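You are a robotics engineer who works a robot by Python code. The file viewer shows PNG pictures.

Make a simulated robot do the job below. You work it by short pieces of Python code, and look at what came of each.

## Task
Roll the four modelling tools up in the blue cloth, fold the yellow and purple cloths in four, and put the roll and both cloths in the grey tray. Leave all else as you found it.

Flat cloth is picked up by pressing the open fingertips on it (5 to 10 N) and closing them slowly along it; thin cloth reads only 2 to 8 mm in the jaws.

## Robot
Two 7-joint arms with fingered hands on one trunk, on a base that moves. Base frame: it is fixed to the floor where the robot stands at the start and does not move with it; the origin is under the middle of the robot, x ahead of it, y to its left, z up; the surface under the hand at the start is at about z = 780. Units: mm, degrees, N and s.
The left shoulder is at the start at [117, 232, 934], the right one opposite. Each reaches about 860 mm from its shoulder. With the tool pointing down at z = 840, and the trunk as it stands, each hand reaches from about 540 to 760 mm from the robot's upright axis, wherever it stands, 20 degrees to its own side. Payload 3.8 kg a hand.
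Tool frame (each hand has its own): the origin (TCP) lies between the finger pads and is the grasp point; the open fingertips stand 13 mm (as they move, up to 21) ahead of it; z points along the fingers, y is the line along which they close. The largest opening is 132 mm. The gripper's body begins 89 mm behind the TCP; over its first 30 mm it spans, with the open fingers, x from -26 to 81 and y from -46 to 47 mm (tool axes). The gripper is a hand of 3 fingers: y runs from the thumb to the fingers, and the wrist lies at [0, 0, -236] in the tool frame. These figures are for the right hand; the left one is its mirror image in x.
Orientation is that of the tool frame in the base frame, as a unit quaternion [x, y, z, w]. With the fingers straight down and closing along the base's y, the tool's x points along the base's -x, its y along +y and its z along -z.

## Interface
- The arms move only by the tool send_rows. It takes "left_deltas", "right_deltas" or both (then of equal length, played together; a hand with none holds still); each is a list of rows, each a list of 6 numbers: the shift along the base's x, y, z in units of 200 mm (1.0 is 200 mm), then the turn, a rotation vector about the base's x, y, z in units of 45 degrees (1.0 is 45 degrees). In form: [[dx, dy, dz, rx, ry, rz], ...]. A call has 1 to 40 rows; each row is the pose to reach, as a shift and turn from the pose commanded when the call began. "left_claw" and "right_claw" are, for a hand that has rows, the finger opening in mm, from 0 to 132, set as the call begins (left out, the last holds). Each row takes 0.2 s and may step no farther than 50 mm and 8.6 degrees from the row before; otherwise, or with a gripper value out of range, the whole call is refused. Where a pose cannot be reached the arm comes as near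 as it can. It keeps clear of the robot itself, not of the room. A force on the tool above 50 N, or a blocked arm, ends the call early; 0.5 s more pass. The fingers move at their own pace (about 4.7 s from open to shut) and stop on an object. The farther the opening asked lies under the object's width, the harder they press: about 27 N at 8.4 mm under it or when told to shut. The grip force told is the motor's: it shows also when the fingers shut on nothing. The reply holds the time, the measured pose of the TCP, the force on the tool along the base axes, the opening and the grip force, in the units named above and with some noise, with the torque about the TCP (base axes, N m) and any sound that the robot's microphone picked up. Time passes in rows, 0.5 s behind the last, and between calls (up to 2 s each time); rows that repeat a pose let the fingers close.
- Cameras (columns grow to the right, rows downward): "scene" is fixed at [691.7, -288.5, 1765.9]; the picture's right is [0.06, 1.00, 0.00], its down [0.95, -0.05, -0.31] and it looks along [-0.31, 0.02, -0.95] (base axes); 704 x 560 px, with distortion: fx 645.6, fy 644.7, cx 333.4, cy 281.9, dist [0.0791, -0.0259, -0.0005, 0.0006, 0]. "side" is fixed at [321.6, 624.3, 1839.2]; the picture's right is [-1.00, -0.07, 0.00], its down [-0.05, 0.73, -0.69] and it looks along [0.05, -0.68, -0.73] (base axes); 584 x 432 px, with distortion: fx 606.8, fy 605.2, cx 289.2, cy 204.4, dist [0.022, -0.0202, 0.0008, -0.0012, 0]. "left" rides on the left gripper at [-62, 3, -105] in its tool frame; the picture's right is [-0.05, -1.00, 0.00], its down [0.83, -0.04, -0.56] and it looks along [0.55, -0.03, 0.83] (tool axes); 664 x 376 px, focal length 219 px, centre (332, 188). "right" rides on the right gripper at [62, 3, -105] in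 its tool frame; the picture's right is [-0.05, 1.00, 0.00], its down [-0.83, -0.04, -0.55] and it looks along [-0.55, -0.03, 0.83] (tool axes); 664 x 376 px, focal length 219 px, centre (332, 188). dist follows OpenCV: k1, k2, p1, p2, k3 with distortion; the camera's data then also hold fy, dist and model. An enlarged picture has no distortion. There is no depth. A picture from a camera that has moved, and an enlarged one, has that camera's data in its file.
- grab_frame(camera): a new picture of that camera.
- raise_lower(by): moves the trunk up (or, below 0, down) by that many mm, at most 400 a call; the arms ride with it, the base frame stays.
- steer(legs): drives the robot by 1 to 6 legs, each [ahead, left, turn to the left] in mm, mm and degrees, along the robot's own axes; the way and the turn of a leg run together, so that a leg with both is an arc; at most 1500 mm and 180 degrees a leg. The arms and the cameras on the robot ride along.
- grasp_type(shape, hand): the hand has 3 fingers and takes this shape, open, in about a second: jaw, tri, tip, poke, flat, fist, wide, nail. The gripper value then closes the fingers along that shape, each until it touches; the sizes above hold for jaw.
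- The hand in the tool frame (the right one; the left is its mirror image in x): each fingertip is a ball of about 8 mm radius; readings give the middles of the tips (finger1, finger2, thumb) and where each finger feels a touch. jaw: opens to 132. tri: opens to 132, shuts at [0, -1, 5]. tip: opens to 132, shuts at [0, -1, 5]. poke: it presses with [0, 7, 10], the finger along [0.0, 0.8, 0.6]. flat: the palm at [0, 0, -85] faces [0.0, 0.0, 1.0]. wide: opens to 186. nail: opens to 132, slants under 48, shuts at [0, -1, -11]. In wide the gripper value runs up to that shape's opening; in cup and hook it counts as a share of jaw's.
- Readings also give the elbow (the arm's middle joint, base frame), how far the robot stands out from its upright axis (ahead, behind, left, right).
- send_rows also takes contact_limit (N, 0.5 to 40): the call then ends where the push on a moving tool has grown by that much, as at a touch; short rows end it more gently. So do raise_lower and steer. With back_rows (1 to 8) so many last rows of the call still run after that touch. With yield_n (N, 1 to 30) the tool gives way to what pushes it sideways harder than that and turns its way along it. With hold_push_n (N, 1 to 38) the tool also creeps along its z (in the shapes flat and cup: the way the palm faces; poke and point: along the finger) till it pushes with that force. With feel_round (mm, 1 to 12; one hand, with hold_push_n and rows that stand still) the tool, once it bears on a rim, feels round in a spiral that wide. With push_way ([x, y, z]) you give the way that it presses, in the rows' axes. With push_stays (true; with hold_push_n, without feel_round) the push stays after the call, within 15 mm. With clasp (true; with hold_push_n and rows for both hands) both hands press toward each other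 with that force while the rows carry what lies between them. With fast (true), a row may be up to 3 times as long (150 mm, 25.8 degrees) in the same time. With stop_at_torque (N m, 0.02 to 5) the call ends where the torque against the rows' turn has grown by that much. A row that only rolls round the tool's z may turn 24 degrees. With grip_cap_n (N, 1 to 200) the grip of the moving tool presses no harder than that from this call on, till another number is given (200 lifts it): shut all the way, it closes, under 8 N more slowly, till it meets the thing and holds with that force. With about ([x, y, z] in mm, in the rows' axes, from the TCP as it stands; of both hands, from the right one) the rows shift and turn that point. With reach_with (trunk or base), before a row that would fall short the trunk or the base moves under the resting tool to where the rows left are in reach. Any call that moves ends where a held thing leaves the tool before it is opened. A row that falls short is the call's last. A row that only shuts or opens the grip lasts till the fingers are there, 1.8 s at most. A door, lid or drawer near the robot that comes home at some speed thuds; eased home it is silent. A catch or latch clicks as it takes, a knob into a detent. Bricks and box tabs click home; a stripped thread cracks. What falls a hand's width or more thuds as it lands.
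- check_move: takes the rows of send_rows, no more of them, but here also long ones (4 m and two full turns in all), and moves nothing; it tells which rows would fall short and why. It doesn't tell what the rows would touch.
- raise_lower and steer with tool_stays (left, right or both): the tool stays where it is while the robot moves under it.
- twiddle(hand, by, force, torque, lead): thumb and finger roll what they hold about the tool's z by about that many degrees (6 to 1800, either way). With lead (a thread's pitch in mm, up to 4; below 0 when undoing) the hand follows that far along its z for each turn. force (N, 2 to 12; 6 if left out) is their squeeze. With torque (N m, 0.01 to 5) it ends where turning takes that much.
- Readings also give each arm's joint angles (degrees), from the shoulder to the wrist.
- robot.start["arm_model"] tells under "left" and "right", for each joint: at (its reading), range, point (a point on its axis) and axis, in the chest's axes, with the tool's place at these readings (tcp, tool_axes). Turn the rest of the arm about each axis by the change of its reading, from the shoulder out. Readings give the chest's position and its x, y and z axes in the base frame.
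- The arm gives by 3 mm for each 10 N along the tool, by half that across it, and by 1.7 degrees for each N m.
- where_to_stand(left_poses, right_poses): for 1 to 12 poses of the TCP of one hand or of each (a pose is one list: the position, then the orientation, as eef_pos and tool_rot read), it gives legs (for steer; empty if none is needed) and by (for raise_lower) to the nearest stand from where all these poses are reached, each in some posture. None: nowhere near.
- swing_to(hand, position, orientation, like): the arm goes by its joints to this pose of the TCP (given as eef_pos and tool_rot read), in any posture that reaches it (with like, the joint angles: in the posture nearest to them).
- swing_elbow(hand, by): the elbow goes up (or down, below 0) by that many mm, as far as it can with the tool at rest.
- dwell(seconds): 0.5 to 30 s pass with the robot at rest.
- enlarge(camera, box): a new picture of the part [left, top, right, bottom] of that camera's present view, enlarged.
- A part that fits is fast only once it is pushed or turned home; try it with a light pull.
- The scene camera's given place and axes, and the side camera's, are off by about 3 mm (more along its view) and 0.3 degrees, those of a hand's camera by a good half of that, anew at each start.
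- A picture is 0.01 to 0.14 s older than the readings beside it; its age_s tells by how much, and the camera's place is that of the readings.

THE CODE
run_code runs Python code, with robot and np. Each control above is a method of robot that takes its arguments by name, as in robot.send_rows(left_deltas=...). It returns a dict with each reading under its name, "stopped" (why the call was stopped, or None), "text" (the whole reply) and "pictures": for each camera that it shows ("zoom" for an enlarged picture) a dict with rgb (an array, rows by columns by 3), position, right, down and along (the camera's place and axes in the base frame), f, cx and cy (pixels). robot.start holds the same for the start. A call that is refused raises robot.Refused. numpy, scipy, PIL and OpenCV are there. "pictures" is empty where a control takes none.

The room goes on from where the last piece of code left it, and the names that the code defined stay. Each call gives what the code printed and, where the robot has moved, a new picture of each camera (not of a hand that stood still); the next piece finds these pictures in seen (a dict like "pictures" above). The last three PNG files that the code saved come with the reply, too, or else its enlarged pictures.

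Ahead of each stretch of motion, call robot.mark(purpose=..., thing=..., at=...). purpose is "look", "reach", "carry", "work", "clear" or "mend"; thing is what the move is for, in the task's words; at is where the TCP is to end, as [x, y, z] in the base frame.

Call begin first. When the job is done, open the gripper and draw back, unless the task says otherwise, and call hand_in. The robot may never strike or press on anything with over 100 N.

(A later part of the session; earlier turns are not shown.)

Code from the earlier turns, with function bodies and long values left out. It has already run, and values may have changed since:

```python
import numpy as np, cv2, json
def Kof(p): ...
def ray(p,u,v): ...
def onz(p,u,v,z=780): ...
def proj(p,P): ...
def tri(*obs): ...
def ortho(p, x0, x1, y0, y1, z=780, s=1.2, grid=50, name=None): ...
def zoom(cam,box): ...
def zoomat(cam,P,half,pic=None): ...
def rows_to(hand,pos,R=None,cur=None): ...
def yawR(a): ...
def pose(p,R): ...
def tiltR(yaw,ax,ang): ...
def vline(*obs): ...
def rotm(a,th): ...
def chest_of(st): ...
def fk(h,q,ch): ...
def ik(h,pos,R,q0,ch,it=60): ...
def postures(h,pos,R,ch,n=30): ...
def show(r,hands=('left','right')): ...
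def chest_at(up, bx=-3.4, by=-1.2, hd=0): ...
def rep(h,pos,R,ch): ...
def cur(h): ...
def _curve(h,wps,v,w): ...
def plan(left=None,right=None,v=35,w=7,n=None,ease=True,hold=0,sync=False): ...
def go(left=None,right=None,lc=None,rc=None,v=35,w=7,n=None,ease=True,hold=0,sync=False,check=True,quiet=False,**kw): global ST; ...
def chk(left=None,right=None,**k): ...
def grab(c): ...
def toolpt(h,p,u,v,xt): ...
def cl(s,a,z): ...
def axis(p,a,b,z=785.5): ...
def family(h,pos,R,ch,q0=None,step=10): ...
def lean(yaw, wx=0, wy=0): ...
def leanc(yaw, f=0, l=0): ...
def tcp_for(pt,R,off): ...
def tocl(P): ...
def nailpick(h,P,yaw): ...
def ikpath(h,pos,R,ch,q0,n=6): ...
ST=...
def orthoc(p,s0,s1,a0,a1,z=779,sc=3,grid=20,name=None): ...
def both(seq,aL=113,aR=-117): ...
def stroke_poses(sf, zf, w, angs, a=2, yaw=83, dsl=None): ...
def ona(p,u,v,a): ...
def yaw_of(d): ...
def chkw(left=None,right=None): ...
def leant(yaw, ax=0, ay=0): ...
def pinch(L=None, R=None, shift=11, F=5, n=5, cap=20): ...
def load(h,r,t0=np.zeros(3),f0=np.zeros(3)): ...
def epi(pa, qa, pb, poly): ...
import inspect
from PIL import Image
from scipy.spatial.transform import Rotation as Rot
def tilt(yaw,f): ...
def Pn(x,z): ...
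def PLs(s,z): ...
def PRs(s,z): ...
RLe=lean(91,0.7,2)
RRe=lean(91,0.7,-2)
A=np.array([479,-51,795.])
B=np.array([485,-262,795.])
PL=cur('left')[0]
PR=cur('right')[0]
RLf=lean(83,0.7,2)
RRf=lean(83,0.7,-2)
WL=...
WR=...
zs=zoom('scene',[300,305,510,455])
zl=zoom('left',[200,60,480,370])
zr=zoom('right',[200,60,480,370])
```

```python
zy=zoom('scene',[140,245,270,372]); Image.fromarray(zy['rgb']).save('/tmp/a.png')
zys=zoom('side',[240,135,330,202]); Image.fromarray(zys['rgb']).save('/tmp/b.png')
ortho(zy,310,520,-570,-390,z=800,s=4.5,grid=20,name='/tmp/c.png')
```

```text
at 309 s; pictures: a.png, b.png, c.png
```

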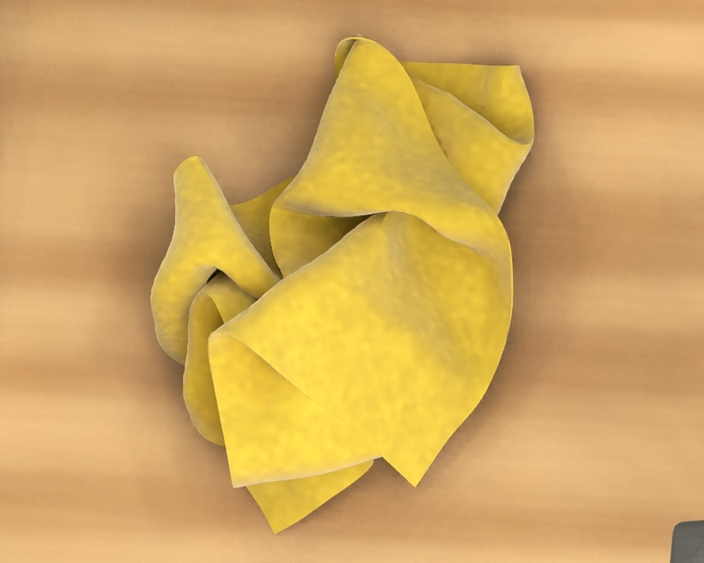

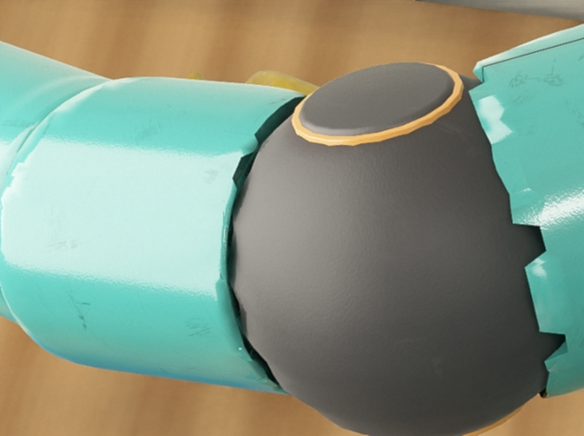

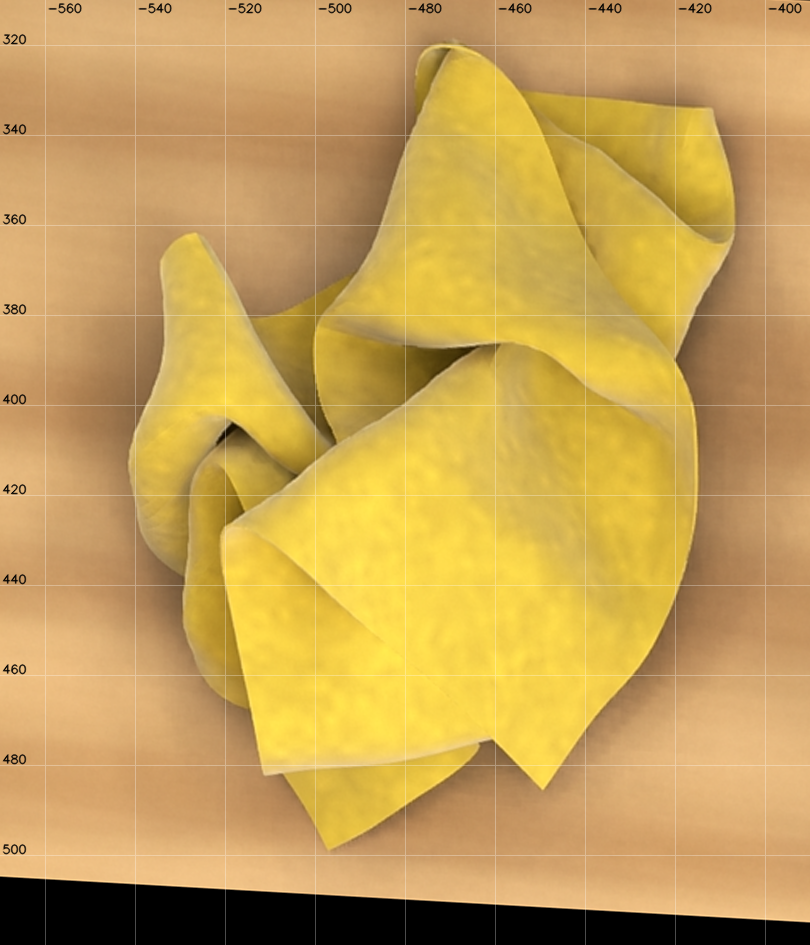

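```python
PL,RL=cur('left'); PR,RR=cur('right')
d=np.array([-7.5,-59.5,0])
robot.mark(purpose="carry",thing="roll",at=[540,-322,795])
r=go(left=[(PL+d*0.5+[0,0,2],lean(83,0,3)),(PL+d+[0,0,-1],lean(83,-1,4))],right=[(PR+d*0.5+[0,0,2],RR),(PR+d+[0,0,-1],RR)],v=16,sync=True)
PL,RL=cur('left'); PR,RR=cur('right')
robot.mark(purpose="clear",thing="roll",at=[520,-322,880])
r=go(left=[(PL+[0,0,1],RL)],right=[(PR+[0,0,1],RR)],lc=30,rc=30,n=5,quiet=True)
r=go(left=[(PL+[0,2,45],RL),(np.array([470,110,920.]),yawR(83))],right=[(PR+[0,-2,45],RR),(np.array([510,-290,930.]),yawR(83))],v=40,sync=True)
zs=zoom('scene',[260,305,490,455]); ortho(zs,460,650,-380,-50,z=790,s=3,grid=20,name='/tmp/a.png')
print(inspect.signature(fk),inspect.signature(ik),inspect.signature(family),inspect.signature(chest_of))
print([(j['range']) for j in robot.start['arm_model']['right']['joints']] if 'joints' in robot.start['arm_model']['right'] else robot.start['arm_model']['right'])
```

```text
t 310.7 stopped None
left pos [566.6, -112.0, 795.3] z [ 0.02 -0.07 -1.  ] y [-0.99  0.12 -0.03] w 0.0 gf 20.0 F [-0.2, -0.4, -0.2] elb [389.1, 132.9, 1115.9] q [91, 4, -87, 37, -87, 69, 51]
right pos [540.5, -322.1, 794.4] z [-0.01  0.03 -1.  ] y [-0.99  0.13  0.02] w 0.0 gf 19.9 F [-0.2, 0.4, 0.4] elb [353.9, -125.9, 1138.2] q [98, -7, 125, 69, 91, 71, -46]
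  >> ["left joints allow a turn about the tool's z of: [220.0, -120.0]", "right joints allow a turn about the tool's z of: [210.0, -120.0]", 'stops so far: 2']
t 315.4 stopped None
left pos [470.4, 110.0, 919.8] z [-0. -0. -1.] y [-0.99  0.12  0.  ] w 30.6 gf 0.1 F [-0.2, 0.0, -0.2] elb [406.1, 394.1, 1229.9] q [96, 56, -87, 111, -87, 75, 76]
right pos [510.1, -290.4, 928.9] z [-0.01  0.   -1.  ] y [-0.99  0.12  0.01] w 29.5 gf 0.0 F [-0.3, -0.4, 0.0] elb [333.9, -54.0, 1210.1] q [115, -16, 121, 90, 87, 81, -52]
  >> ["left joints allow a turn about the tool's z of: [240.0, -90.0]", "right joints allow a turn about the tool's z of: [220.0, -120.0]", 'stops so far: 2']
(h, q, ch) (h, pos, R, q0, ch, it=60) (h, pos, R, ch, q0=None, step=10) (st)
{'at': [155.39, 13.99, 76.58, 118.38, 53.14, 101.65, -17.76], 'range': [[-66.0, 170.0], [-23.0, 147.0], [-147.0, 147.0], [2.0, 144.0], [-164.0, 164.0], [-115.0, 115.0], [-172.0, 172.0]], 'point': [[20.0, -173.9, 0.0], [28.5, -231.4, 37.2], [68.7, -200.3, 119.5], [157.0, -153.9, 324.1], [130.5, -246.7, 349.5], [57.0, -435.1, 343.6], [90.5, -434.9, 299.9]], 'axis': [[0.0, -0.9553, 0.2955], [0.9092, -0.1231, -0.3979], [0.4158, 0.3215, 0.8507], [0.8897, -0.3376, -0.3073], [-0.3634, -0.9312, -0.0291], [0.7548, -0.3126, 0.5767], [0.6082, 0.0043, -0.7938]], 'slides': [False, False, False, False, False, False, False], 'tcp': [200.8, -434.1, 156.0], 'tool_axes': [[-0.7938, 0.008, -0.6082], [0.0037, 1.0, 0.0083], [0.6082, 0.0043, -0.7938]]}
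at 315 s; pictures: scene, right, left, side, a.png
```

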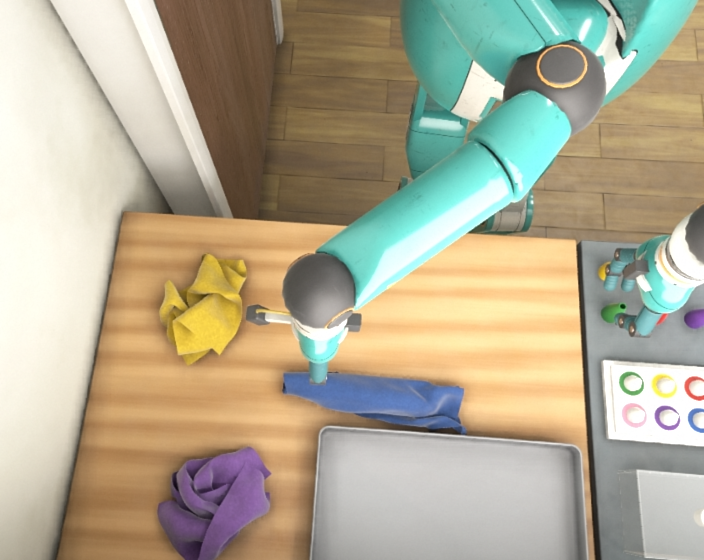

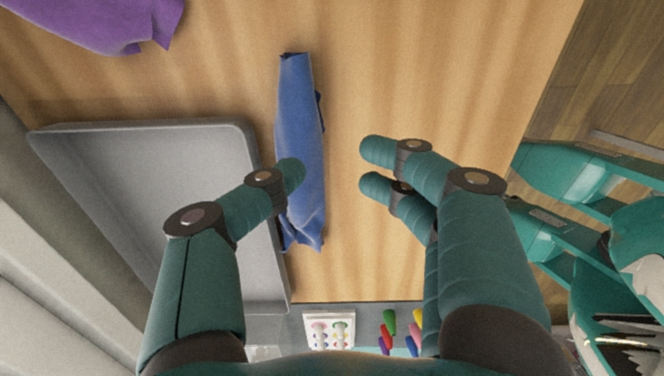

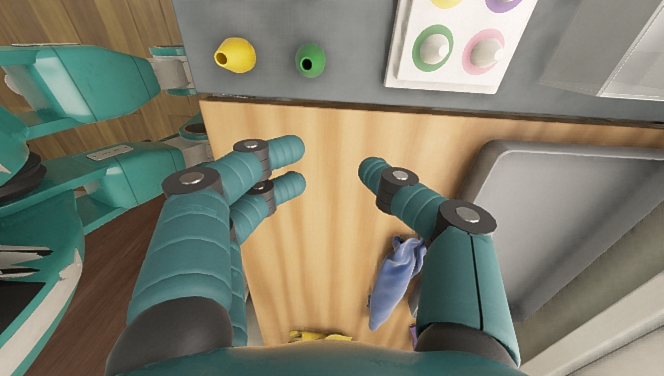

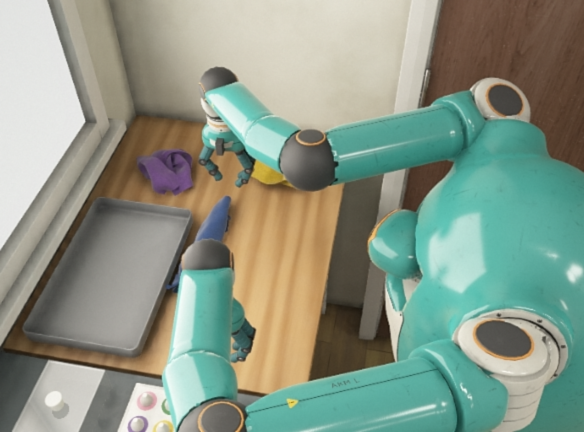

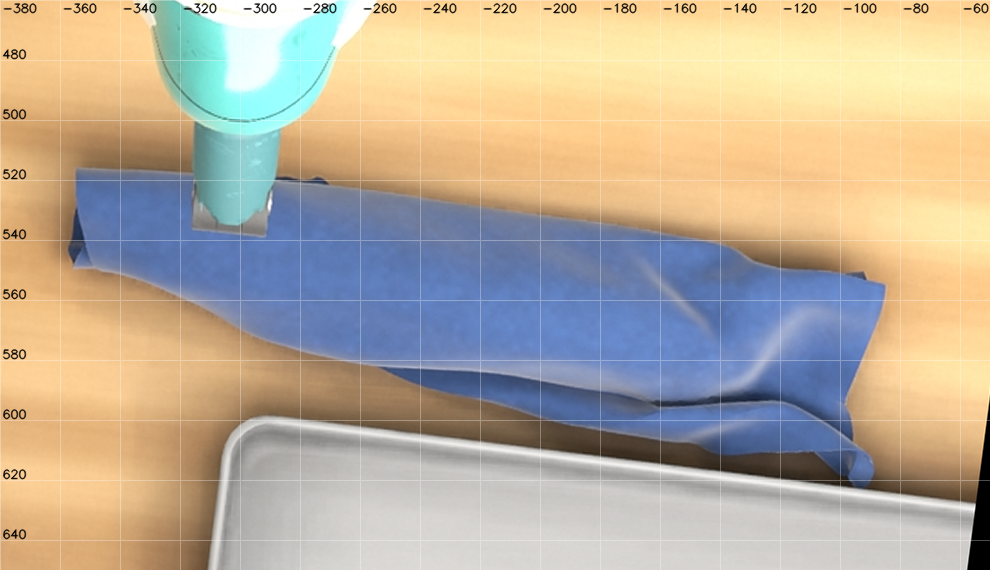

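```python
ch=chest_of(ST); q=np.array(ST['right_joint angles'],float)
o=fk('right',q,ch); print(type(o),[np.round(np.asarray(x),1) if not isinstance(x,Rot) else x.as_quat().round(3) for x in o])
print(ch)
P,R=cur('right')
fam=family('right',P,R,ch)
print(len(fam)); 
for f in fam[:40]: print(np.round(f[0]) if isinstance(f,tuple) else np.round(f), np.round(f[1]) if isinstance(f,tuple) else '')
```

```text
<class 'tuple'> [array([ 510.3, -290.4,  929.1]), array([[-0.1, -1. , -0. ],
       [-1. ,  0.1,  0. ],
       [-0. ,  0. , -1. ]]), array([[  27.4, -129.6, 1174.2],
       [  41.5, -192.6, 1198.4],
       [ 124.7, -143.5, 1203.1],
       [ 333.9,  -54. , 1209.6],
       [ 408.1, -119.5, 1196.5],
       [ 511.6, -290.6, 1165.5],
       [ 511.3, -290.6, 1110.4]]), array([[-0.1, -1. ,  0.3],
       [ 0.2, -0.3, -0.9],
       [ 0.9,  0.5,  0. ],
       [-0. ,  0.2, -1. ],
       [ 0.5, -0.8, -0.2],
       [ 0.9,  0.5, -0. ],
       [-0. ,  0. , -1. ]])]
(array([  32. ,   45.4, 1177.4]), array([[ 9.775e-01,  1.389e-01,  1.590e-01],
       [-1.371e-01,  9.903e-01, -2.250e-02],
       [-1.606e-01,  2.000e-04,  9.870e-01]]))
19
[ 127.   51. -145.   89.  -43.   47.   24.] [ 284. -342. 1352.]
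[ 125.   54. -139.   89.  -49.   50.   28.] [ 280. -357. 1343.]
[ 122.   57. -133.   90.  -54.   53.   31.] [ 276. -372. 1331.]
[ 118.   59. -127.   90.  -59.   56.   34.] [ 273. -385. 1319.]
[ 114.   61. -121.   90.  -64.   60.   36.] [ 269. -397. 1305.]
[ 110.   63. -114.   90.  -68.   63.   38.] [ 266. -407. 1290.]
[ 106.   64. -107.   90.  -72.   67.   39.] [ 263. -416. 1275.]
[ 101.   65. -100.   90.  -76.   70.   40.] [ 261. -424. 1259.]
[ 96.  65. -93.  90. -79.  74.  41.] [ 258. -430. 1243.]
[ 92.  65. -85.  90. -82.  78.  42.] [ 257. -435. 1226.]
[ 87.  65. -78.  90. -86.  81.  42.] [ 255. -438. 1208.]
[ 82.  64. -71.  90. -89.  85.  42.] [ 254. -440. 1190.]
[ 78.  62. -64.  90. -92.  89.  42.] [ 253. -440. 1172.]
[ 74.  61. -57.  90. -96.  93.  42.] [ 252. -439. 1153.]
[  70.   58.  -50.   90. -100.   97.   42.] [ 252. -436. 1133.]
[  66.   55.  -43.   89. -104.  102.   41.] [ 252. -430. 1113.]
[  63.   52.  -37.   89. -108.  106.   39.] [ 253. -423. 1094.]
[  61.   49.  -31.   89. -113.  110.   38.] [ 254. -413. 1075.]
[  58.   45.  -25.   89. -118.  114.   36.] [ 256. -401. 1057.]
at 315 s; pictures: none, as the robot has not moved
```

```python
def clear_right(pts,tcp):
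    # min distance of the arm's centre line to door frame / door / wall (plan view)
    segs=[(pts[1],pts[3]),(pts[3],pts[5]),(pts[5],tcp)]
    best=1e9
    for a,b in segs:
        for t in np.linspace(0,1,12):
            p=a+(b-a)*t
            dfr=np.hypot(max(p[0]-156,0,100-p[0]),max(p[1]+473,0))
            ddoor=(p[1]+462+0.12*p[0]) if p[0]<110 else 1e9
            dwall=p[1]+636-0.12*(540-p[0])
            best=min(best,dfr,ddoor,dwall)
    return best
def sim_swing(q0,q1,ch):
    for t in np.linspace(0,1,11):
        o=fk('right',q0+(q1-q0)*t,ch)
        print(round(t,1),o[0].round(0),'z',o[1][:,2].round(2),'elb',o[2][3].round(0),'wr',o[2][5].round(0),'clr',round(clear_right(o[2],o[0])))
for pos,yaw in (([500,-230,960],20),([520,-280,960],83)):
    fam=family('right',np.array(pos,float),yawR(yaw),ch)
    f=min(fam,key=lambda f:abs(f[0][2]+95)); print(pos,yaw,np.round(f[0]))
    sim_swing(q,np.array(f[0]),ch)
```

```text
[500, -230, 960] 20 [102.  62. -93.  96. -77.  76. 114.]
0.0 [ 510. -290.  929.] z [-0.01  0.   -1.  ] elb [ 334.  -54. 1210.] wr [ 512. -291. 1166.] clr 274
0.1 [ 458. -453. 1078.] z [-0.11 -0.41 -0.9 ] elb [ 349.  -95. 1230.] wr [ 483. -355. 1292.] clr 174
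0.2 [ 346. -535. 1252.] z [-0.35 -0.67 -0.66] elb [ 356. -134. 1249.] wr [ 429. -377. 1407.] clr 78
0.3 [ 213. -511. 1416.] z [-0.66 -0.66 -0.35] elb [ 358. -171. 1264.] wr [ 370. -355. 1500.] clr 57
0.4 [ 110. -386. 1533.] z [-0.92 -0.38 -0.11] elb [ 356. -205. 1275.] wr [ 328. -297. 1559.] clr 87
0.5 [  79. -204. 1573.] z [-1.    0.07 -0.02] elb [ 351. -238. 1282.] wr [ 315. -221. 1579.] clr 261
0.6 [ 133.  -31. 1529.] z [-0.86  0.5  -0.12] elb [ 344. -271. 1285.] wr [ 335. -150. 1558.] clr 243
0.7 [ 251.   71. 1413.] z [-0.56  0.74 -0.37] elb [ 333. -304. 1283.] wr [ 383. -105. 1500.] clr 221
0.8 [ 384.   65. 1255.] z [-0.24  0.7  -0.67] elb [ 319. -339. 1279.] wr [ 441. -101. 1413.] clr 194
0.9 [ 480.  -47. 1092.] z [-0.03  0.41 -0.91] elb [ 299. -375. 1272.] wr [ 487. -145. 1307.] clr 163
1.0 [ 500. -230.  960.] z [ 0. -0. -1.] elb [ 272. -411. 1264.] wr [ 500. -230. 1196.] clr 125
[520, -280, 960] 83 [101.  64. -93.  89. -76.  76.  41.]
0.0 [ 510. -290.  929.] z [-0.01  0.   -1.  ] elb [ 334.  -54. 1210.] wr [ 512. -291. 1166.] clr 274
0.1 [ 461. -453. 1077.] z [-0.1  -0.41 -0.9 ] elb [ 349.  -96. 1230.] wr [ 486. -355. 1291.] clr 174
0.2 [ 353. -537. 1252.] z [-0.35 -0.67 -0.65] elb [ 357. -137. 1248.] wr [ 435. -378. 1406.] clr 76
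0.3 [ 224. -516. 1420.] z [-0.67 -0.67 -0.33] elb [ 358. -175. 1262.] wr [ 381. -358. 1498.] clr 68
0.4 [ 126. -393. 1542.] z [-0.92 -0.38 -0.07] elb [ 356. -211. 1273.] wr [ 344. -303. 1557.] clr 80
0.5 [ 101. -211. 1588.] z [-1.    0.09  0.04] elb [ 351. -245. 1279.] wr [ 336. -231. 1578.] clr 256
0.6 [ 163.  -39. 1546.] z [-0.84  0.54 -0.05] elb [ 342. -279. 1281.] wr [ 362. -166. 1557.] clr 238
0.7 [ 289.   59. 1428.] z [-0.53  0.79 -0.3 ] elb [ 331. -313. 1279.] wr [ 413. -129. 1500.] clr 215
0.8 [ 425.   44. 1264.] z [-0.19  0.75 -0.63] elb [ 315. -349. 1274.] wr [ 471. -134. 1412.] clr 187
0.9 [ 515.  -83. 1095.] z [ 0.    0.44 -0.9 ] elb [ 293. -385. 1267.] wr [ 514. -187. 1306.] clr 153
1.0 [ 520. -280.  960.] z [ 0. -0. -1.] elb [ 264. -421. 1259.] wr [ 520. -280. 1196.] clr 114
at 315 s; pictures: none, as the robot has not moved
```

```python
def flip(qv):
    qv=np.array(qv,float).copy(); qv[4]+=180 if qv[4]<0 else -180; qv[5]*=-1; qv[6]+=180 if qv[6]<0 else -180; return qv
for pos,yaw in (([520,-280,930],83),([600,-300,900],83)):
    fam=family('right',np.array(pos,float),yawR(yaw),ch)
    f=min(fam,key=lambda f:abs(f[0][2]+95)); q1=flip(f[0]); print(pos,yaw,np.round(q1))
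    r_=ik('right',np.array(pos,float),yawR(yaw),q1,ch); print(r_)
    sim_swing(q,q1,ch)
```

```text
[520, -280, 930] 83 [  98.   63.  -94.   88.  102.  -74. -138.]
(array([  97.59608347,   63.15439701,  -93.51795432,   88.34462715,
        101.64862221,  -73.72982853, -138.08698197]), np.float64(0.0004367135326552294), array([ 267.75965657, -420.76534447, 1244.09196236]))
0.0 [ 510. -290.  929.] z [-0.01  0.   -1.  ] elb [ 334.  -54. 1210.] wr [ 512. -291. 1166.] clr 274
0.1 [ 547. -478. 1096.] z [ 0.26 -0.52 -0.81] elb [ 349.  -96. 1228.] wr [ 486. -355. 1288.] clr 159
0.2 [ 502. -592. 1326.] z [ 0.27 -0.91 -0.32] elb [ 357. -137. 1244.] wr [ 438. -378. 1402.] clr 40
0.3 [ 410. -582. 1561.] z [ 0.1  -0.95  0.29] elb [ 360. -175. 1257.] wr [ 387. -357. 1492.] clr 38
0.4 [ 332. -445. 1737.] z [-0.09 -0.6   0.79] elb [ 358. -211. 1265.] wr [ 353. -302. 1550.] clr 166
0.5 [ 319. -232. 1803.] z [-0.12 -0.    0.99] elb [ 353. -245. 1270.] wr [ 348. -231. 1569.] clr 258
0.6 [ 388.  -29. 1737.] z [0.05 0.58 0.81] elb [ 345. -278. 1270.] wr [ 375. -166. 1545.] clr 239
0.7 [ 504.   82. 1559.] z [0.33 0.89 0.32] elb [ 335. -313. 1266.] wr [ 426. -128. 1483.] clr 216
0.8 [ 600.   57. 1320.] z [ 0.5   0.81 -0.3 ] elb [ 319. -348. 1260.] wr [ 482. -134. 1391.] clr 188
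0.9 [ 614.  -84. 1089.] z [ 0.4   0.44 -0.81] elb [ 297. -385. 1252.] wr [ 520. -187. 1280.] clr 155
1.0 [ 520. -280.  930.] z [-0.  0. -1.] elb [ 268. -421. 1244.] wr [ 520. -280. 1166.] clr 117
[600, -300, 900] 83 [  96.   49.  -97.   58.  108.  -73. -155.]
(array([  96.11841929,   48.5610388 ,  -97.37910174,   58.24501319,
        108.03938178,  -73.33349051, -154.85766578]), np.float64(0.00044115076564233584), array([ 317.78275106, -362.91173095, 1213.01788698]))
0.0 [ 510. -290.  929.] z [-0.01  0.   -1.  ] elb [ 334.  -54. 1210.] wr [ 512. -291. 1166.] clr 274
0.1 [ 573. -456. 1096.] z [ 0.29 -0.51 -0.81] elb [ 347.  -89. 1224.] wr [ 504. -336. 1287.] clr 184
0.2 [ 569. -547. 1326.] z [ 0.39 -0.87 -0.31] elb [ 355. -121. 1237.] wr [ 477. -342. 1398.] clr 92
0.3 [ 524. -522. 1557.] z [ 0.32 -0.9   0.31] elb [ 359. -152. 1247.] wr [ 450. -310. 1484.] clr 112
0.4 [ 485. -384. 1723.] z [ 0.21 -0.56  0.8 ] elb [ 360. -180. 1253.] wr [ 436. -252. 1533.] clr 246
0.5 [ 492. -183. 1771.] z [0.2  0.01 0.98] elb [ 360. -206. 1254.] wr [ 446. -185. 1540.] clr 273
0.6 [ 554.   -0. 1687.] z [0.31 0.55 0.77] elb [ 358. -233. 1251.] wr [ 480. -130. 1504.] clr 263
0.7 [ 641.   90. 1496.] z [0.48 0.83 0.27] elb [ 355. -262. 1244.] wr [ 528. -107. 1433.] clr 249
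0.8 [ 704.   53. 1256.] z [ 0.55  0.77 -0.34] elb [ 348. -293. 1234.] wr [ 575. -128. 1337.] clr 230
0.9 [ 696.  -96. 1038.] z [ 0.39  0.42 -0.82] elb [ 336. -327. 1223.] wr [ 604. -195. 1233.] clr 208
1.0 [ 600. -300.  900.] z [-0.  0. -1.] elb [ 318. -363. 1213.] wr [ 600. -300. 1136.] clr 178
at 315 s; pictures: none, as the robot has not moved
```

```python
B0=np.array(ST['robot x, y, heading'],float); print(B0)
def chest_at(bx,by,hd=None):
    c0,A0=chest_of(ST); B=np.array(ST['robot x, y, heading'],float)
    if hd is None: hd=B[2]
    Rz=Rot.from_euler('z',hd-B[2],degrees=True).as_matrix()
    return (np.r_[bx,by,0]+Rz@(c0-np.r_[B[0],B[1],0]), Rz@A0)
def solve(h,pos,R,chx):
    q0=np.array([96,50,-93,80,-85,70,60.]) 
    best=None
    for q7 in (-100,0,100):
        q0[6]=q7
        qq,err,el=ik(h,np.array(pos,float),R,q0.copy(),chx)
        if best is None or err<best[1]: best=(qq,err,el)
    return best
def rep(h,pos,R,chx):
    qq,err,el=solve(h,pos,R,chx); o=fk(h,qq,chx)
    s='%s %s err %.1f q %s elb %s'%(h[0],pos,np.linalg.norm(o[0]-np.array(pos)),np.round(qq).astype(int).tolist(),el.round(0))
    if h=='right': s+=' clr %d'%clear_right(o[2],o[0])
    print(s)
for b in ((40,42),(0,70),(-20,80),(-40,60)):
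    chx=chest_at(*b); print('base',b)
    rep('right',[487,-448,793],yawR(40),chx)
    rep('right',[430,-170,1070],yawR(-45),chx)
    rep('right',[320,-170,795],yawR(-45),chx)
    rep('right',[440,-170,795],yawR(0),chx)
    rep('left',[320,-160,795],yawR(180),chx)
    rep('left',[440,90,1070],yawR(180),chx)
```

```text
[40.3 42.2 -8. ]
base (40, 42)
r [487, -448, 793] err 0.1 q [78, 69, -94, 72, -79, 60, 59] elb [ 225. -462. 1173.] clr 62
r [430, -170, 1070] err 0.0 q [152, 52, -140, 109, -40, 56, 171] elb [ 209. -309. 1453.] clr 172
r [320, -170, 795] err 0.0 q [87, 59, -105, 129, -113, 61, -140] elb [ 272. -423. 1184.] clr 117
r [440, -170, 795] err 0.0 q [88, 52, -100, 104, -97, 61, 154] elb [ 300. -389. 1179.] clr 153
l [320, -160, 795] err 0.0 q [52, -14, -51, 81, -153, 111, 172] elb [267. 122. 948.]
l [440, 90, 1070] err 0.0 q [123, 59, -93, 112, -64, 78, 172] elb [ 371.  377. 1353.]
base (0, 70)
r [487, -448, 793] err 0.1 q [77, 60, -91, 52, -74, 65, 47] elb [ 216. -407. 1149.] clr 89
r [430, -170, 1070] err 0.0 q [140, 58, -128, 100, -49, 66, 172] elb [ 193. -320. 1411.] clr 157
r [320, -170, 795] err 0.0 q [87, 62, -103, 121, -107, 60, -151] elb [ 222. -405. 1189.] clr 95
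r [440, -170, 795] err 0.0 q [89, 51, -100, 94, -91, 60, 143] elb [ 262. -359. 1180.] clr 155
l [320, -160, 795] err 0.1 q [124, -14, -129, 66, -36, 42, 172] elb [ 271.   51. 1237.]
l [440, 90, 1070] err 0.0 q [116, 52, -87, 101, -68, 84, 169] elb [ 354.  376. 1325.]
base (-20, 80)
r [487, -448, 793] err 0.0 q [78, 54, -93, 39, -70, 67, 40] elb [ 218. -372. 1137.] clr 118
r [430, -170, 1070] err 0.0 q [133, 59, -119, 95, -54, 71, 172] elb [ 186. -324. 1385.] clr 152
r [320, -170, 795] err 0.0 q [86, 62, -102, 117, -104, 59, -156] elb [ 201. -395. 1189.] clr 90
r [440, -170, 795] err 0.0 q [88, 50, -98, 89, -90, 62, 138] elb [ 244. -346. 1173.] clr 154
l [320, -160, 795] err 0.0 q [118, -12, -124, 59, -44, 48, 172] elb [ 265.   71. 1213.]
l [440, 90, 1070] err 0.0 q [116, 49, -87, 95, -68, 85, 166] elb [ 340.  371. 1321.]
base (-40, 60)
r [487, -448, 793] err 0.1 q [78, 48, -89, 32, -73, 69, 39] elb [ 215. -369. 1126.] clr 119
r [430, -170, 1070] err 0.0 q [131, 55, -117, 90, -53, 73, 172] elb [ 185. -325. 1379.] clr 150
r [320, -170, 795] err 0.0 q [87, 58, -101, 113, -102, 60, -157] elb [ 199. -397. 1184.] clr 87
r [440, -170, 795] err 0.0 q [88, 46, -97, 83, -88, 63, 137] elb [ 238. -344. 1167.] clr 152
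l [320, -160, 795] err 0.0 q [116, -8, -123, 62, -49, 49, 172] elb [ 265.   71. 1213.]
l [440, 90, 1070] err 0.0 q [120, 51, -95, 93, -64, 82, 159] elb [ 311.  358. 1337.]
at 315 s; pictures: none, as the robot has not moved
```

```python
robot.mark(purpose="reach",thing="yellow cloth",at=[487,-448,800])
r=robot.steer(legs=[[-46,37,0]]); ST.update(r); show(r); print(r['robot x, y, heading'])
chx=chest_of(ST)
pos=np.array([540,-300,950.]); R=yawR(60)
fam=family('right',pos,R,chx); f=min(fam,key=lambda f:abs(f[0][2]+95)); print(np.round(f[0]),f[1].round(0))
zys=zoom('side',[240,135,330,202]); Image.fromarray(zys['rgb']).save('/tmp/b.png')
```

```text
t 316.7 stopped None
left pos [429.1, 154.4, 920.2] z [-0. -0. -1.] y [-0.99  0.12  0.  ] w 30.6 gf 0.0 F [-0.2, 0.0, -0.4] elb [364.9, 437.2, 1230.0] q [96, 56, -87, 111, -87, 75, 76]
right pos [469.5, -246.0, 930.5] z [-0.  0. -1.] y [-0.99  0.12  0.  ] w 29.5 gf 0.0 F [-0.3, 0.3, 0.4] elb [292.9, -11.0, 1209.8] q [115, -16, 121, 90, 87, 81, -52]
[0.9, 88.7, -8.1]
[ 99.  57. -96.  63. -72.  78.  45.] [ 250. -351. 1241.]
at 317 s; pictures: scene, right, left, side, b.png
```

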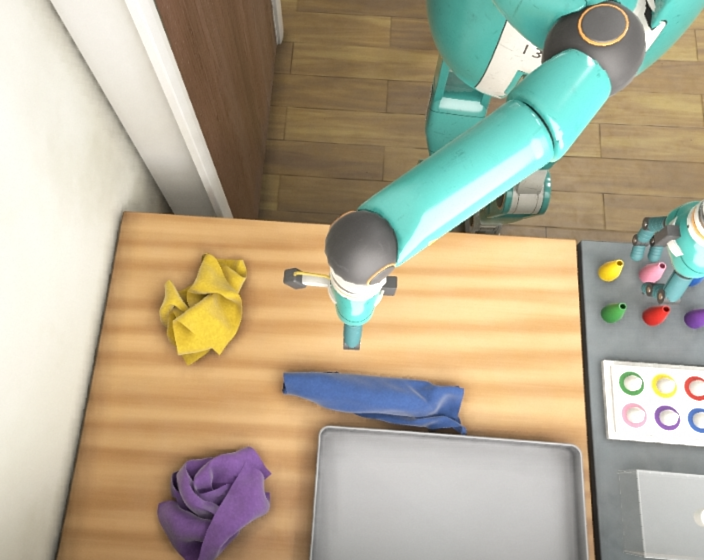

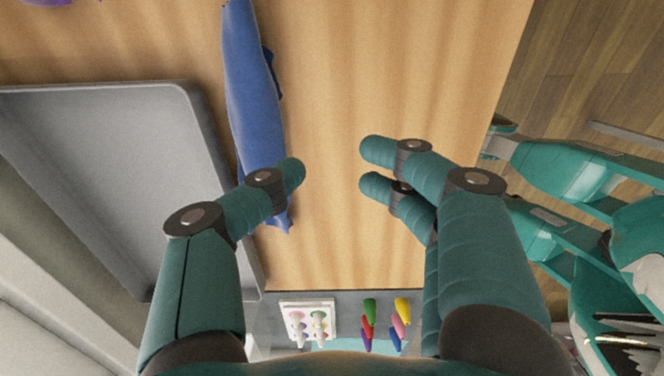

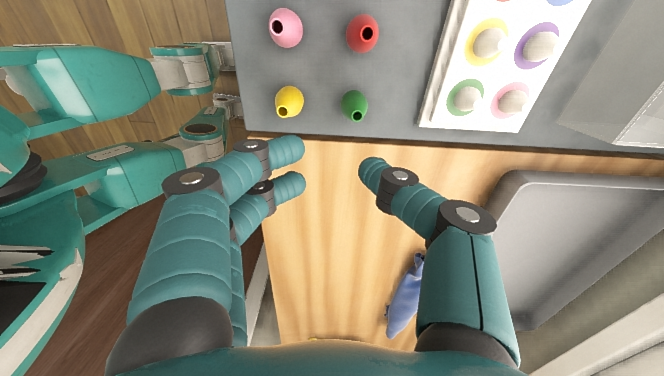

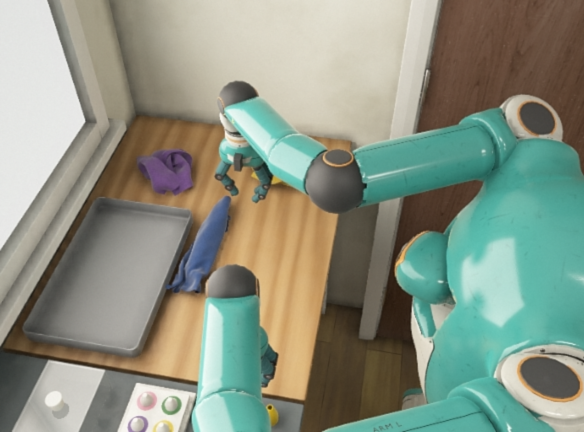

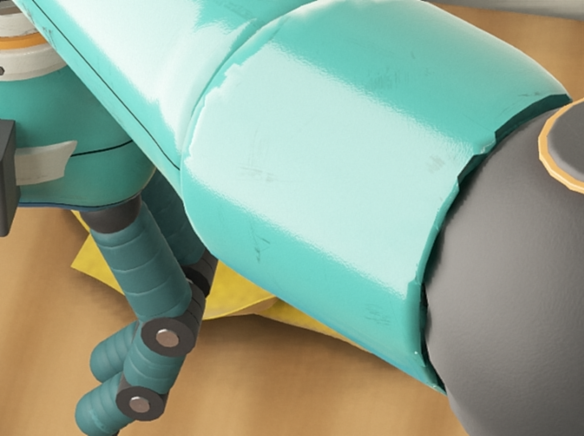

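```python
try:
    r=robot.swing_to(hand='right',position=pos.tolist(),orientation=R.as_quat().tolist(),like=[float(x) for x in f[0]])
    ST.update(r); show(r); print(r['stopped'])
except robot.Refused as e: print('REFUSED',e)
```

```text
t 325.1 stopped None
left pos [429.5, 153.5, 920.4] z [-0. -0. -1.] y [-0.99  0.12  0.  ] w 30.6 gf 0.0 F [0.0, -0.1, -0.2] elb [364.9, 437.2, 1230.0] q [96, 56, -87, 111, -87, 75, 76]
right pos [539.8, -300.1, 949.9] z [ 0. -0. -1.] y [-0.87  0.5  -0.  ] w 29.9 gf 0.0 F [-0.3, 0.0, -0.1] elb [249.9, -353.0, 1239.1] q [98, 57, -95, 64, -72, 78, 46]
None
at 325 s; pictures: scene, right, side
```

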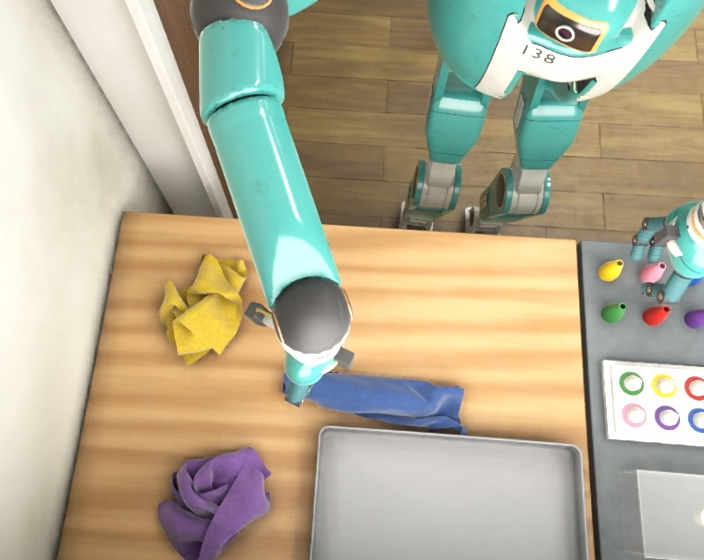

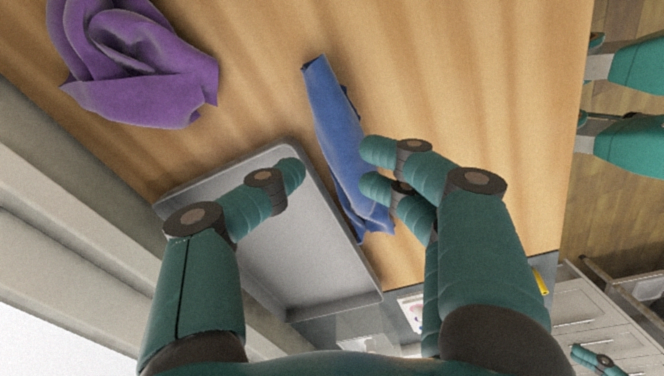

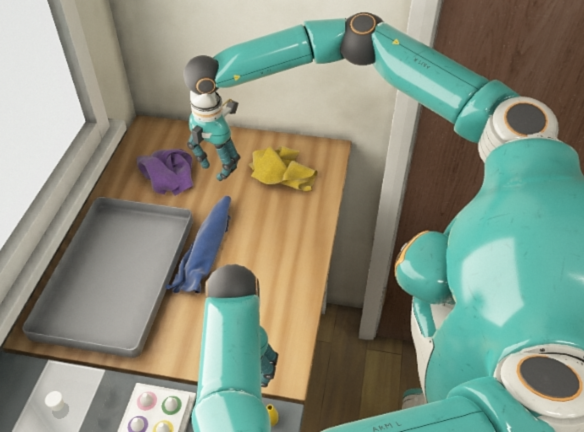

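```python
zys=zoom('side',[240,135,330,202]); Image.fromarray(zys['rgb']).resize((1168,872),Image.LANCZOS).save('/tmp/b.png')
zy=zoom('scene',[140,245,270,372]); Image.fromarray(zy['rgb']).save('/tmp/a.png')
```

```text
at 325 s; pictures: b.png, a.png
```

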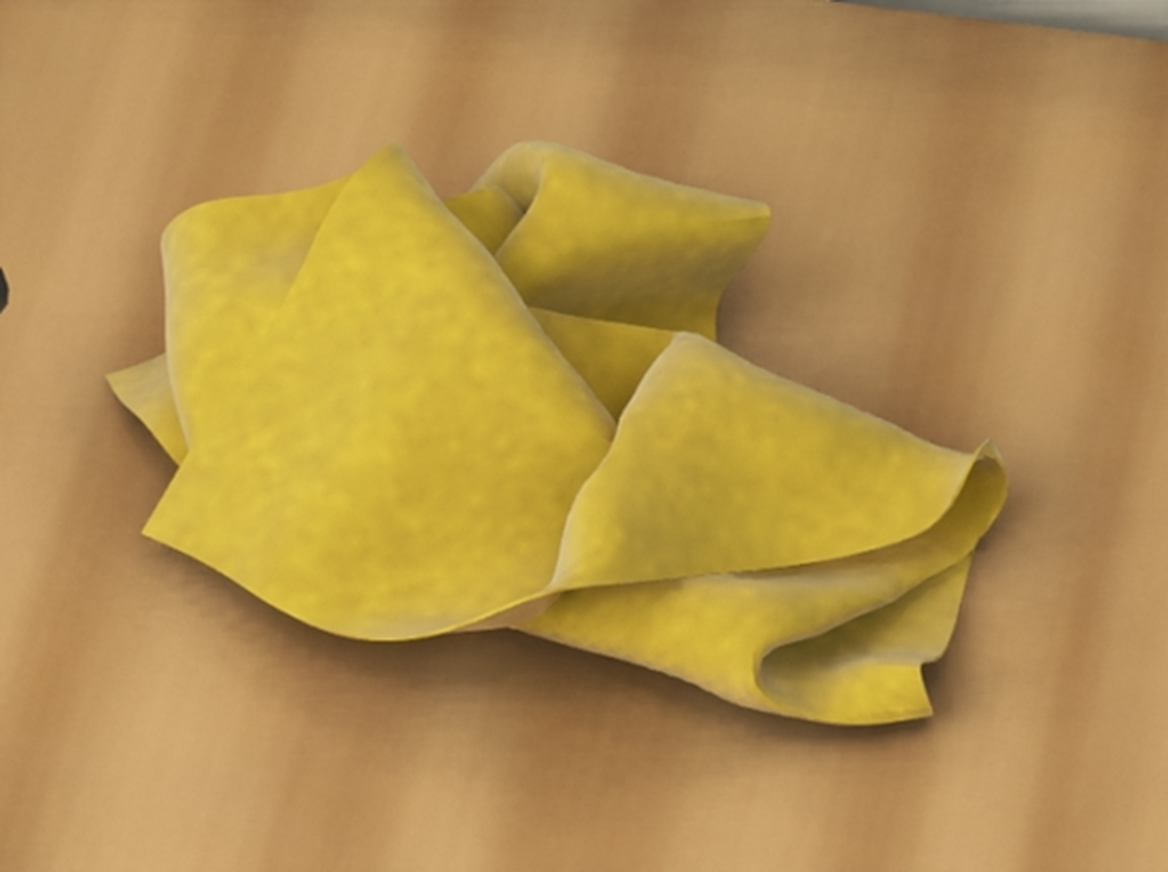

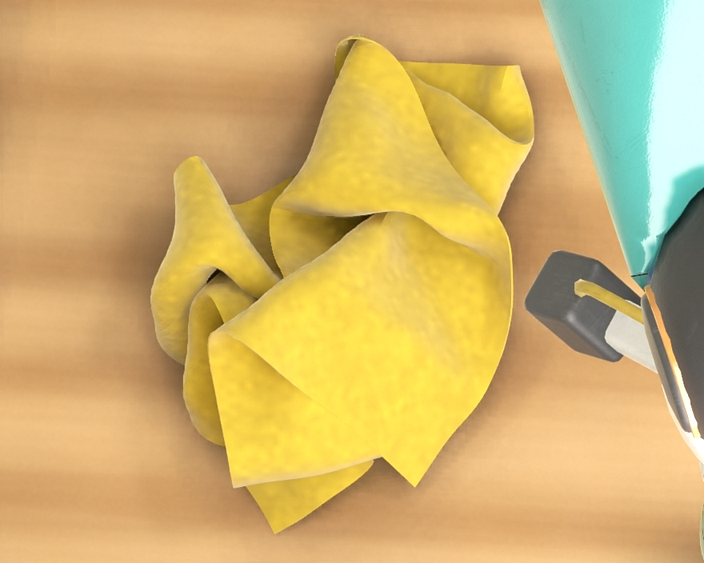

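```python
def T2(a,b): 
    P,e=tri((zy,*a),(zys,b[0]/2,b[1]/2)); return P.round(0),np.round(e,1)
pts={'C1':((415,487),(143,532)),'C4':((275,533),(106,377)),'fold':((234,487),(163,232)),'Bpeak':((212,337),(395,143)),'notch':((382,457),(188,452)),
'C2':((519,66),(932,714)),'peak':((358,38),(990,440)),'A1':((511,255),(555,590)),'curl':((530,144),(757,660)),'r':((272,208),(683,332)),'horn':((192,156),(770,208))}
for k,(a,b) in pts.items(): print(k,T2(a,b))
```

```text
C1 (array([ 486., -449.,  794.]), array([2.1, 2.1]))
C4 (array([ 499., -498.,  789.]), array([2.5, 2.5]))
fold (array([ 488., -506.,  820.]), array([1.6, 1.6]))
Bpeak (array([ 442., -508.,  844.]), array([2., 2.]))
notch (array([ 478., -458.,  807.]), array([2.1, 2.1]))
C2 (array([ 334., -412.,  794.]), array([2.2, 2.2]))
peak (array([ 327., -466.,  812.]), array([1.5, 1.5]))
A1 (array([ 408., -414.,  816.]), array([1.6, 1.6]))
curl (array([ 368., -407.,  810.]), array([0.8, 0.8]))
r (array([ 387., -497.,  808.]), array([1.5, 1.5]))
horn (array([ 371., -522.,  820.]), array([2.4, 2.4]))
at 325 s; pictures: none, as the robot has not moved
```

```python
R=yawR(56)
W=[(np.array([505,-390,905.]),R),(np.array([476,-436,850.]),R)]
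chx=chest_of(ST); rep('right',[470,-436,793],R,chx); rep('right',[505,-390,905],R,chx)
r=go(right=W,rc=26,v=35)
p=grab('right'); zr=zoom('right',[200,40,470,260]); Image.fromarray(zr['rgb']).save('/tmp/a.png')
ortho(p,420,520,-500,-390,z=795,s=7,grid=10,name='/tmp/b.png')
```

```text
r [470, -436, 793] err 0.0 q [78, 64, -95, 58, -73, 62, 33] elb [ 203. -403. 1161.] clr 84
r [505, -390, 905] err 0.0 q [91, 65, -94, 63, -73, 74, 40] elb [ 216. -392. 1217.] clr 100
t 327.0 stopped None
right pos [475.5, -435.9, 850.3] z [ 0. -0. -1.] y [-0.83  0.56 -0.  ] w 25.9 gf 0.0 F [-0.6, 0.0, 0.0] elb [196.1, -410.0, 1193.9] q [84, 68, -95, 62, -73, 67, 35]
  >> ["right joints allow a turn about the tool's z of: [140.0, -200.0]", 'stops so far: 2']
at 327 s; pictures: scene, right, side, a.png, b.png
```

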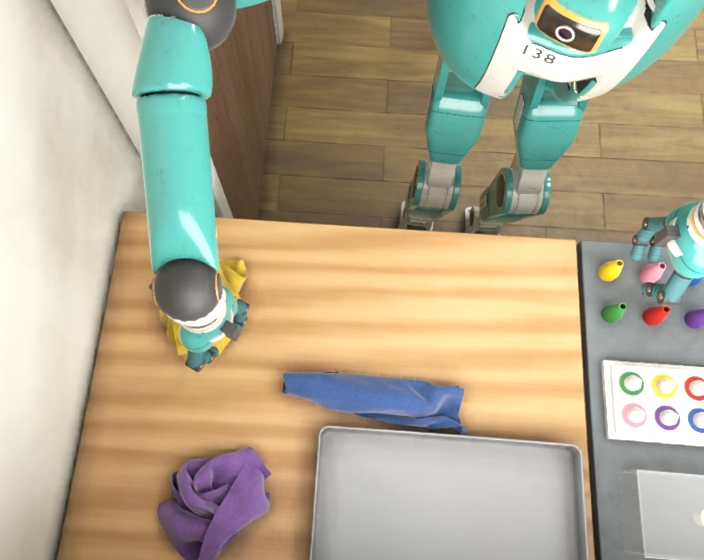

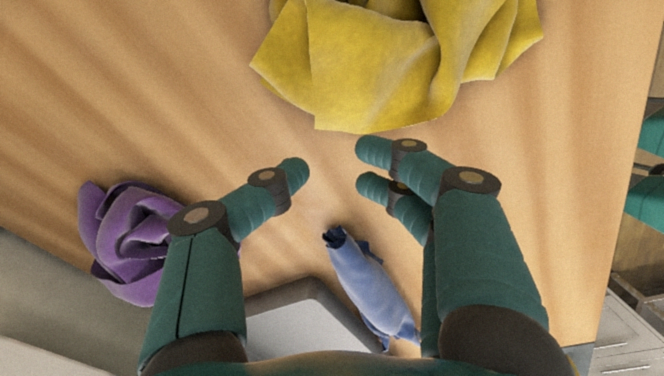

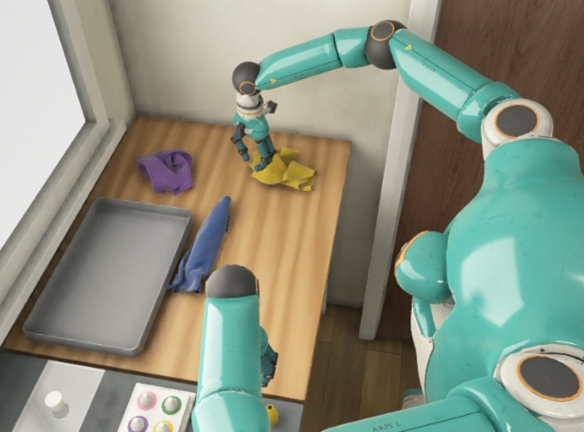

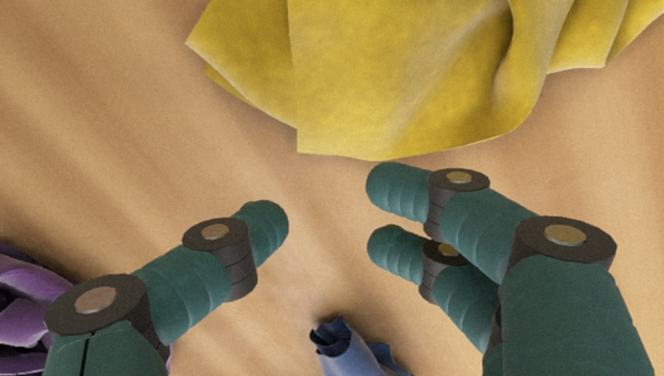

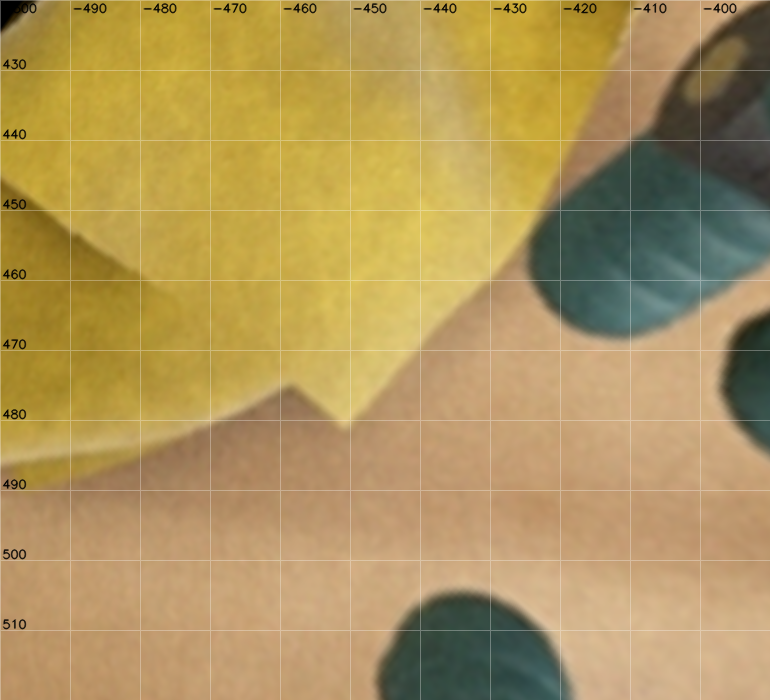

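```python
R=yawR(50); A_=R.apply([0,1,0])
P0=np.array([459,-432.5,795.])
r=go(right=[(P0+[2,3,25],R),(P0,R)],v=14,quiet=True)
r=go(right=[(P0-[0,0,2],R)],n=4,hold_push_n=6,check=False)
print(ST['right_torque'],ST['right_fingertips'])
zr=zoom('right',[200,40,470,260]); Image.fromarray(zr['rgb']).save('/tmp/a.png')
```

```text
t 329.9 stopped None
right pos [459.7, -432.2, 793.9] z [-0.  0. -1.] y [-0.76  0.64  0.  ] w 25.9 gf 0.0 F [-1.4, -0.5, 7.7] elb [196.0, -410.0, 1166.9] q [78, 66, -96, 62, -74, 61, 41]
  >> ["right joints allow a turn about the tool's z of: [130.0, -210.0]", 'stops so far: 2']
[-0.07, -0.04, 0.0] [[12.3, 20.9, 5.2], [-11.9, 20.5, 5.2], [-0.9, -22.5, 3.9]]
at 330 s; pictures: scene, right, side, a.png
```

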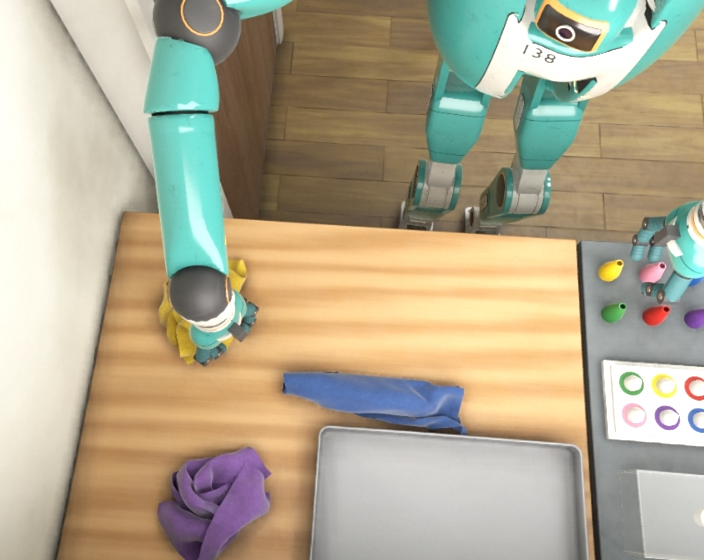

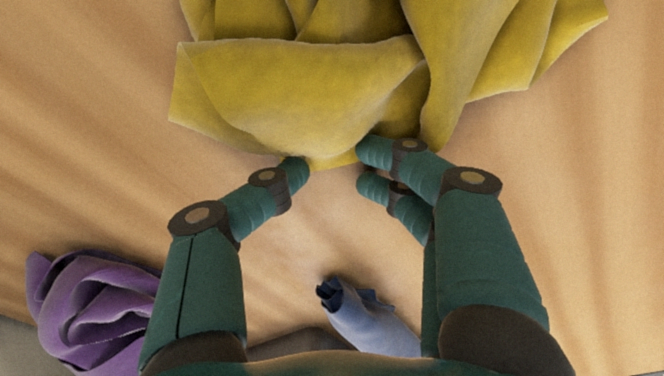

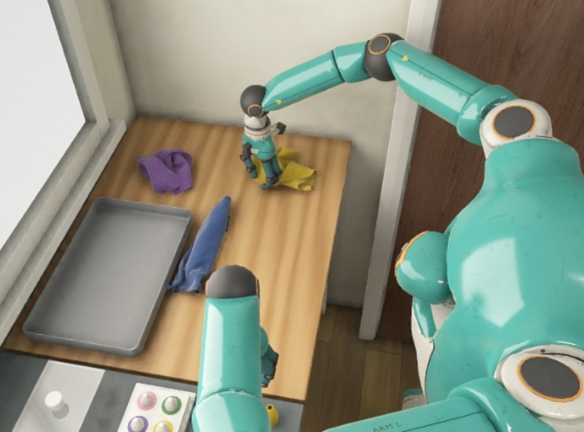

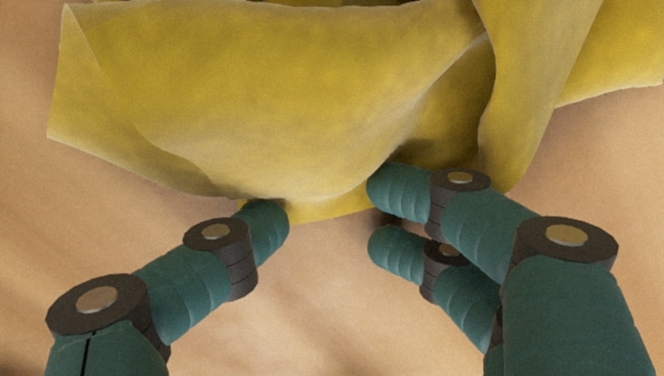

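```python
P=cur('right')[0]
r=go(right=[(P+A_*10,R)],rc=0,n=5,ease=False,hold=3,hold_push_n=6,grip_cap_n=20,check=False)
robot.mark(purpose="carry",thing="yellow cloth",at=[420,-130,1150])
r=go(right=[(np.array([462,-418,820.]),R),(np.array([472,-395,865.]),R)],v=16)
zr=zoom('right',[160,0,500,300]); Image.fromarray(zr['rgb']).save('/tmp/a.png')
zys=zoom('side',[220,110,340,200]); Image.fromarray(zys['rgb']).save('/tmp/b.png')
```

```text
t 332.0 stopped None
right pos [451.5, -425.5, 795.0] z [ 0. -0. -1.] y [-0.77  0.64 -0.  ] w 0.0 gf 19.6 F [-0.7, 0.5, 5.3] elb [188.2, -415.9, 1173.0] q [79, 68, -96, 67, -75, 60, 44]
  >> ["right joints allow a turn about the tool's z of: [130.0, -210.0]", 'stops so far: 2']
t 333.7 stopped None
right pos [471.9, -395.4, 862.3] z [ 0. -0. -1.] y [-0.77  0.64 -0.  ] w 0.0 gf 20.1 F [-0.4, -0.1, -0.2] elb [192.9, -411.9, 1207.1] q [86, 69, -95, 72, -76, 67, 50]
  >> ["right joints allow a turn about the tool's z of: [120.0, -220.0]", 'stops so far: 2']
at 334 s; pictures: scene, right, side, a.png, b.png
```

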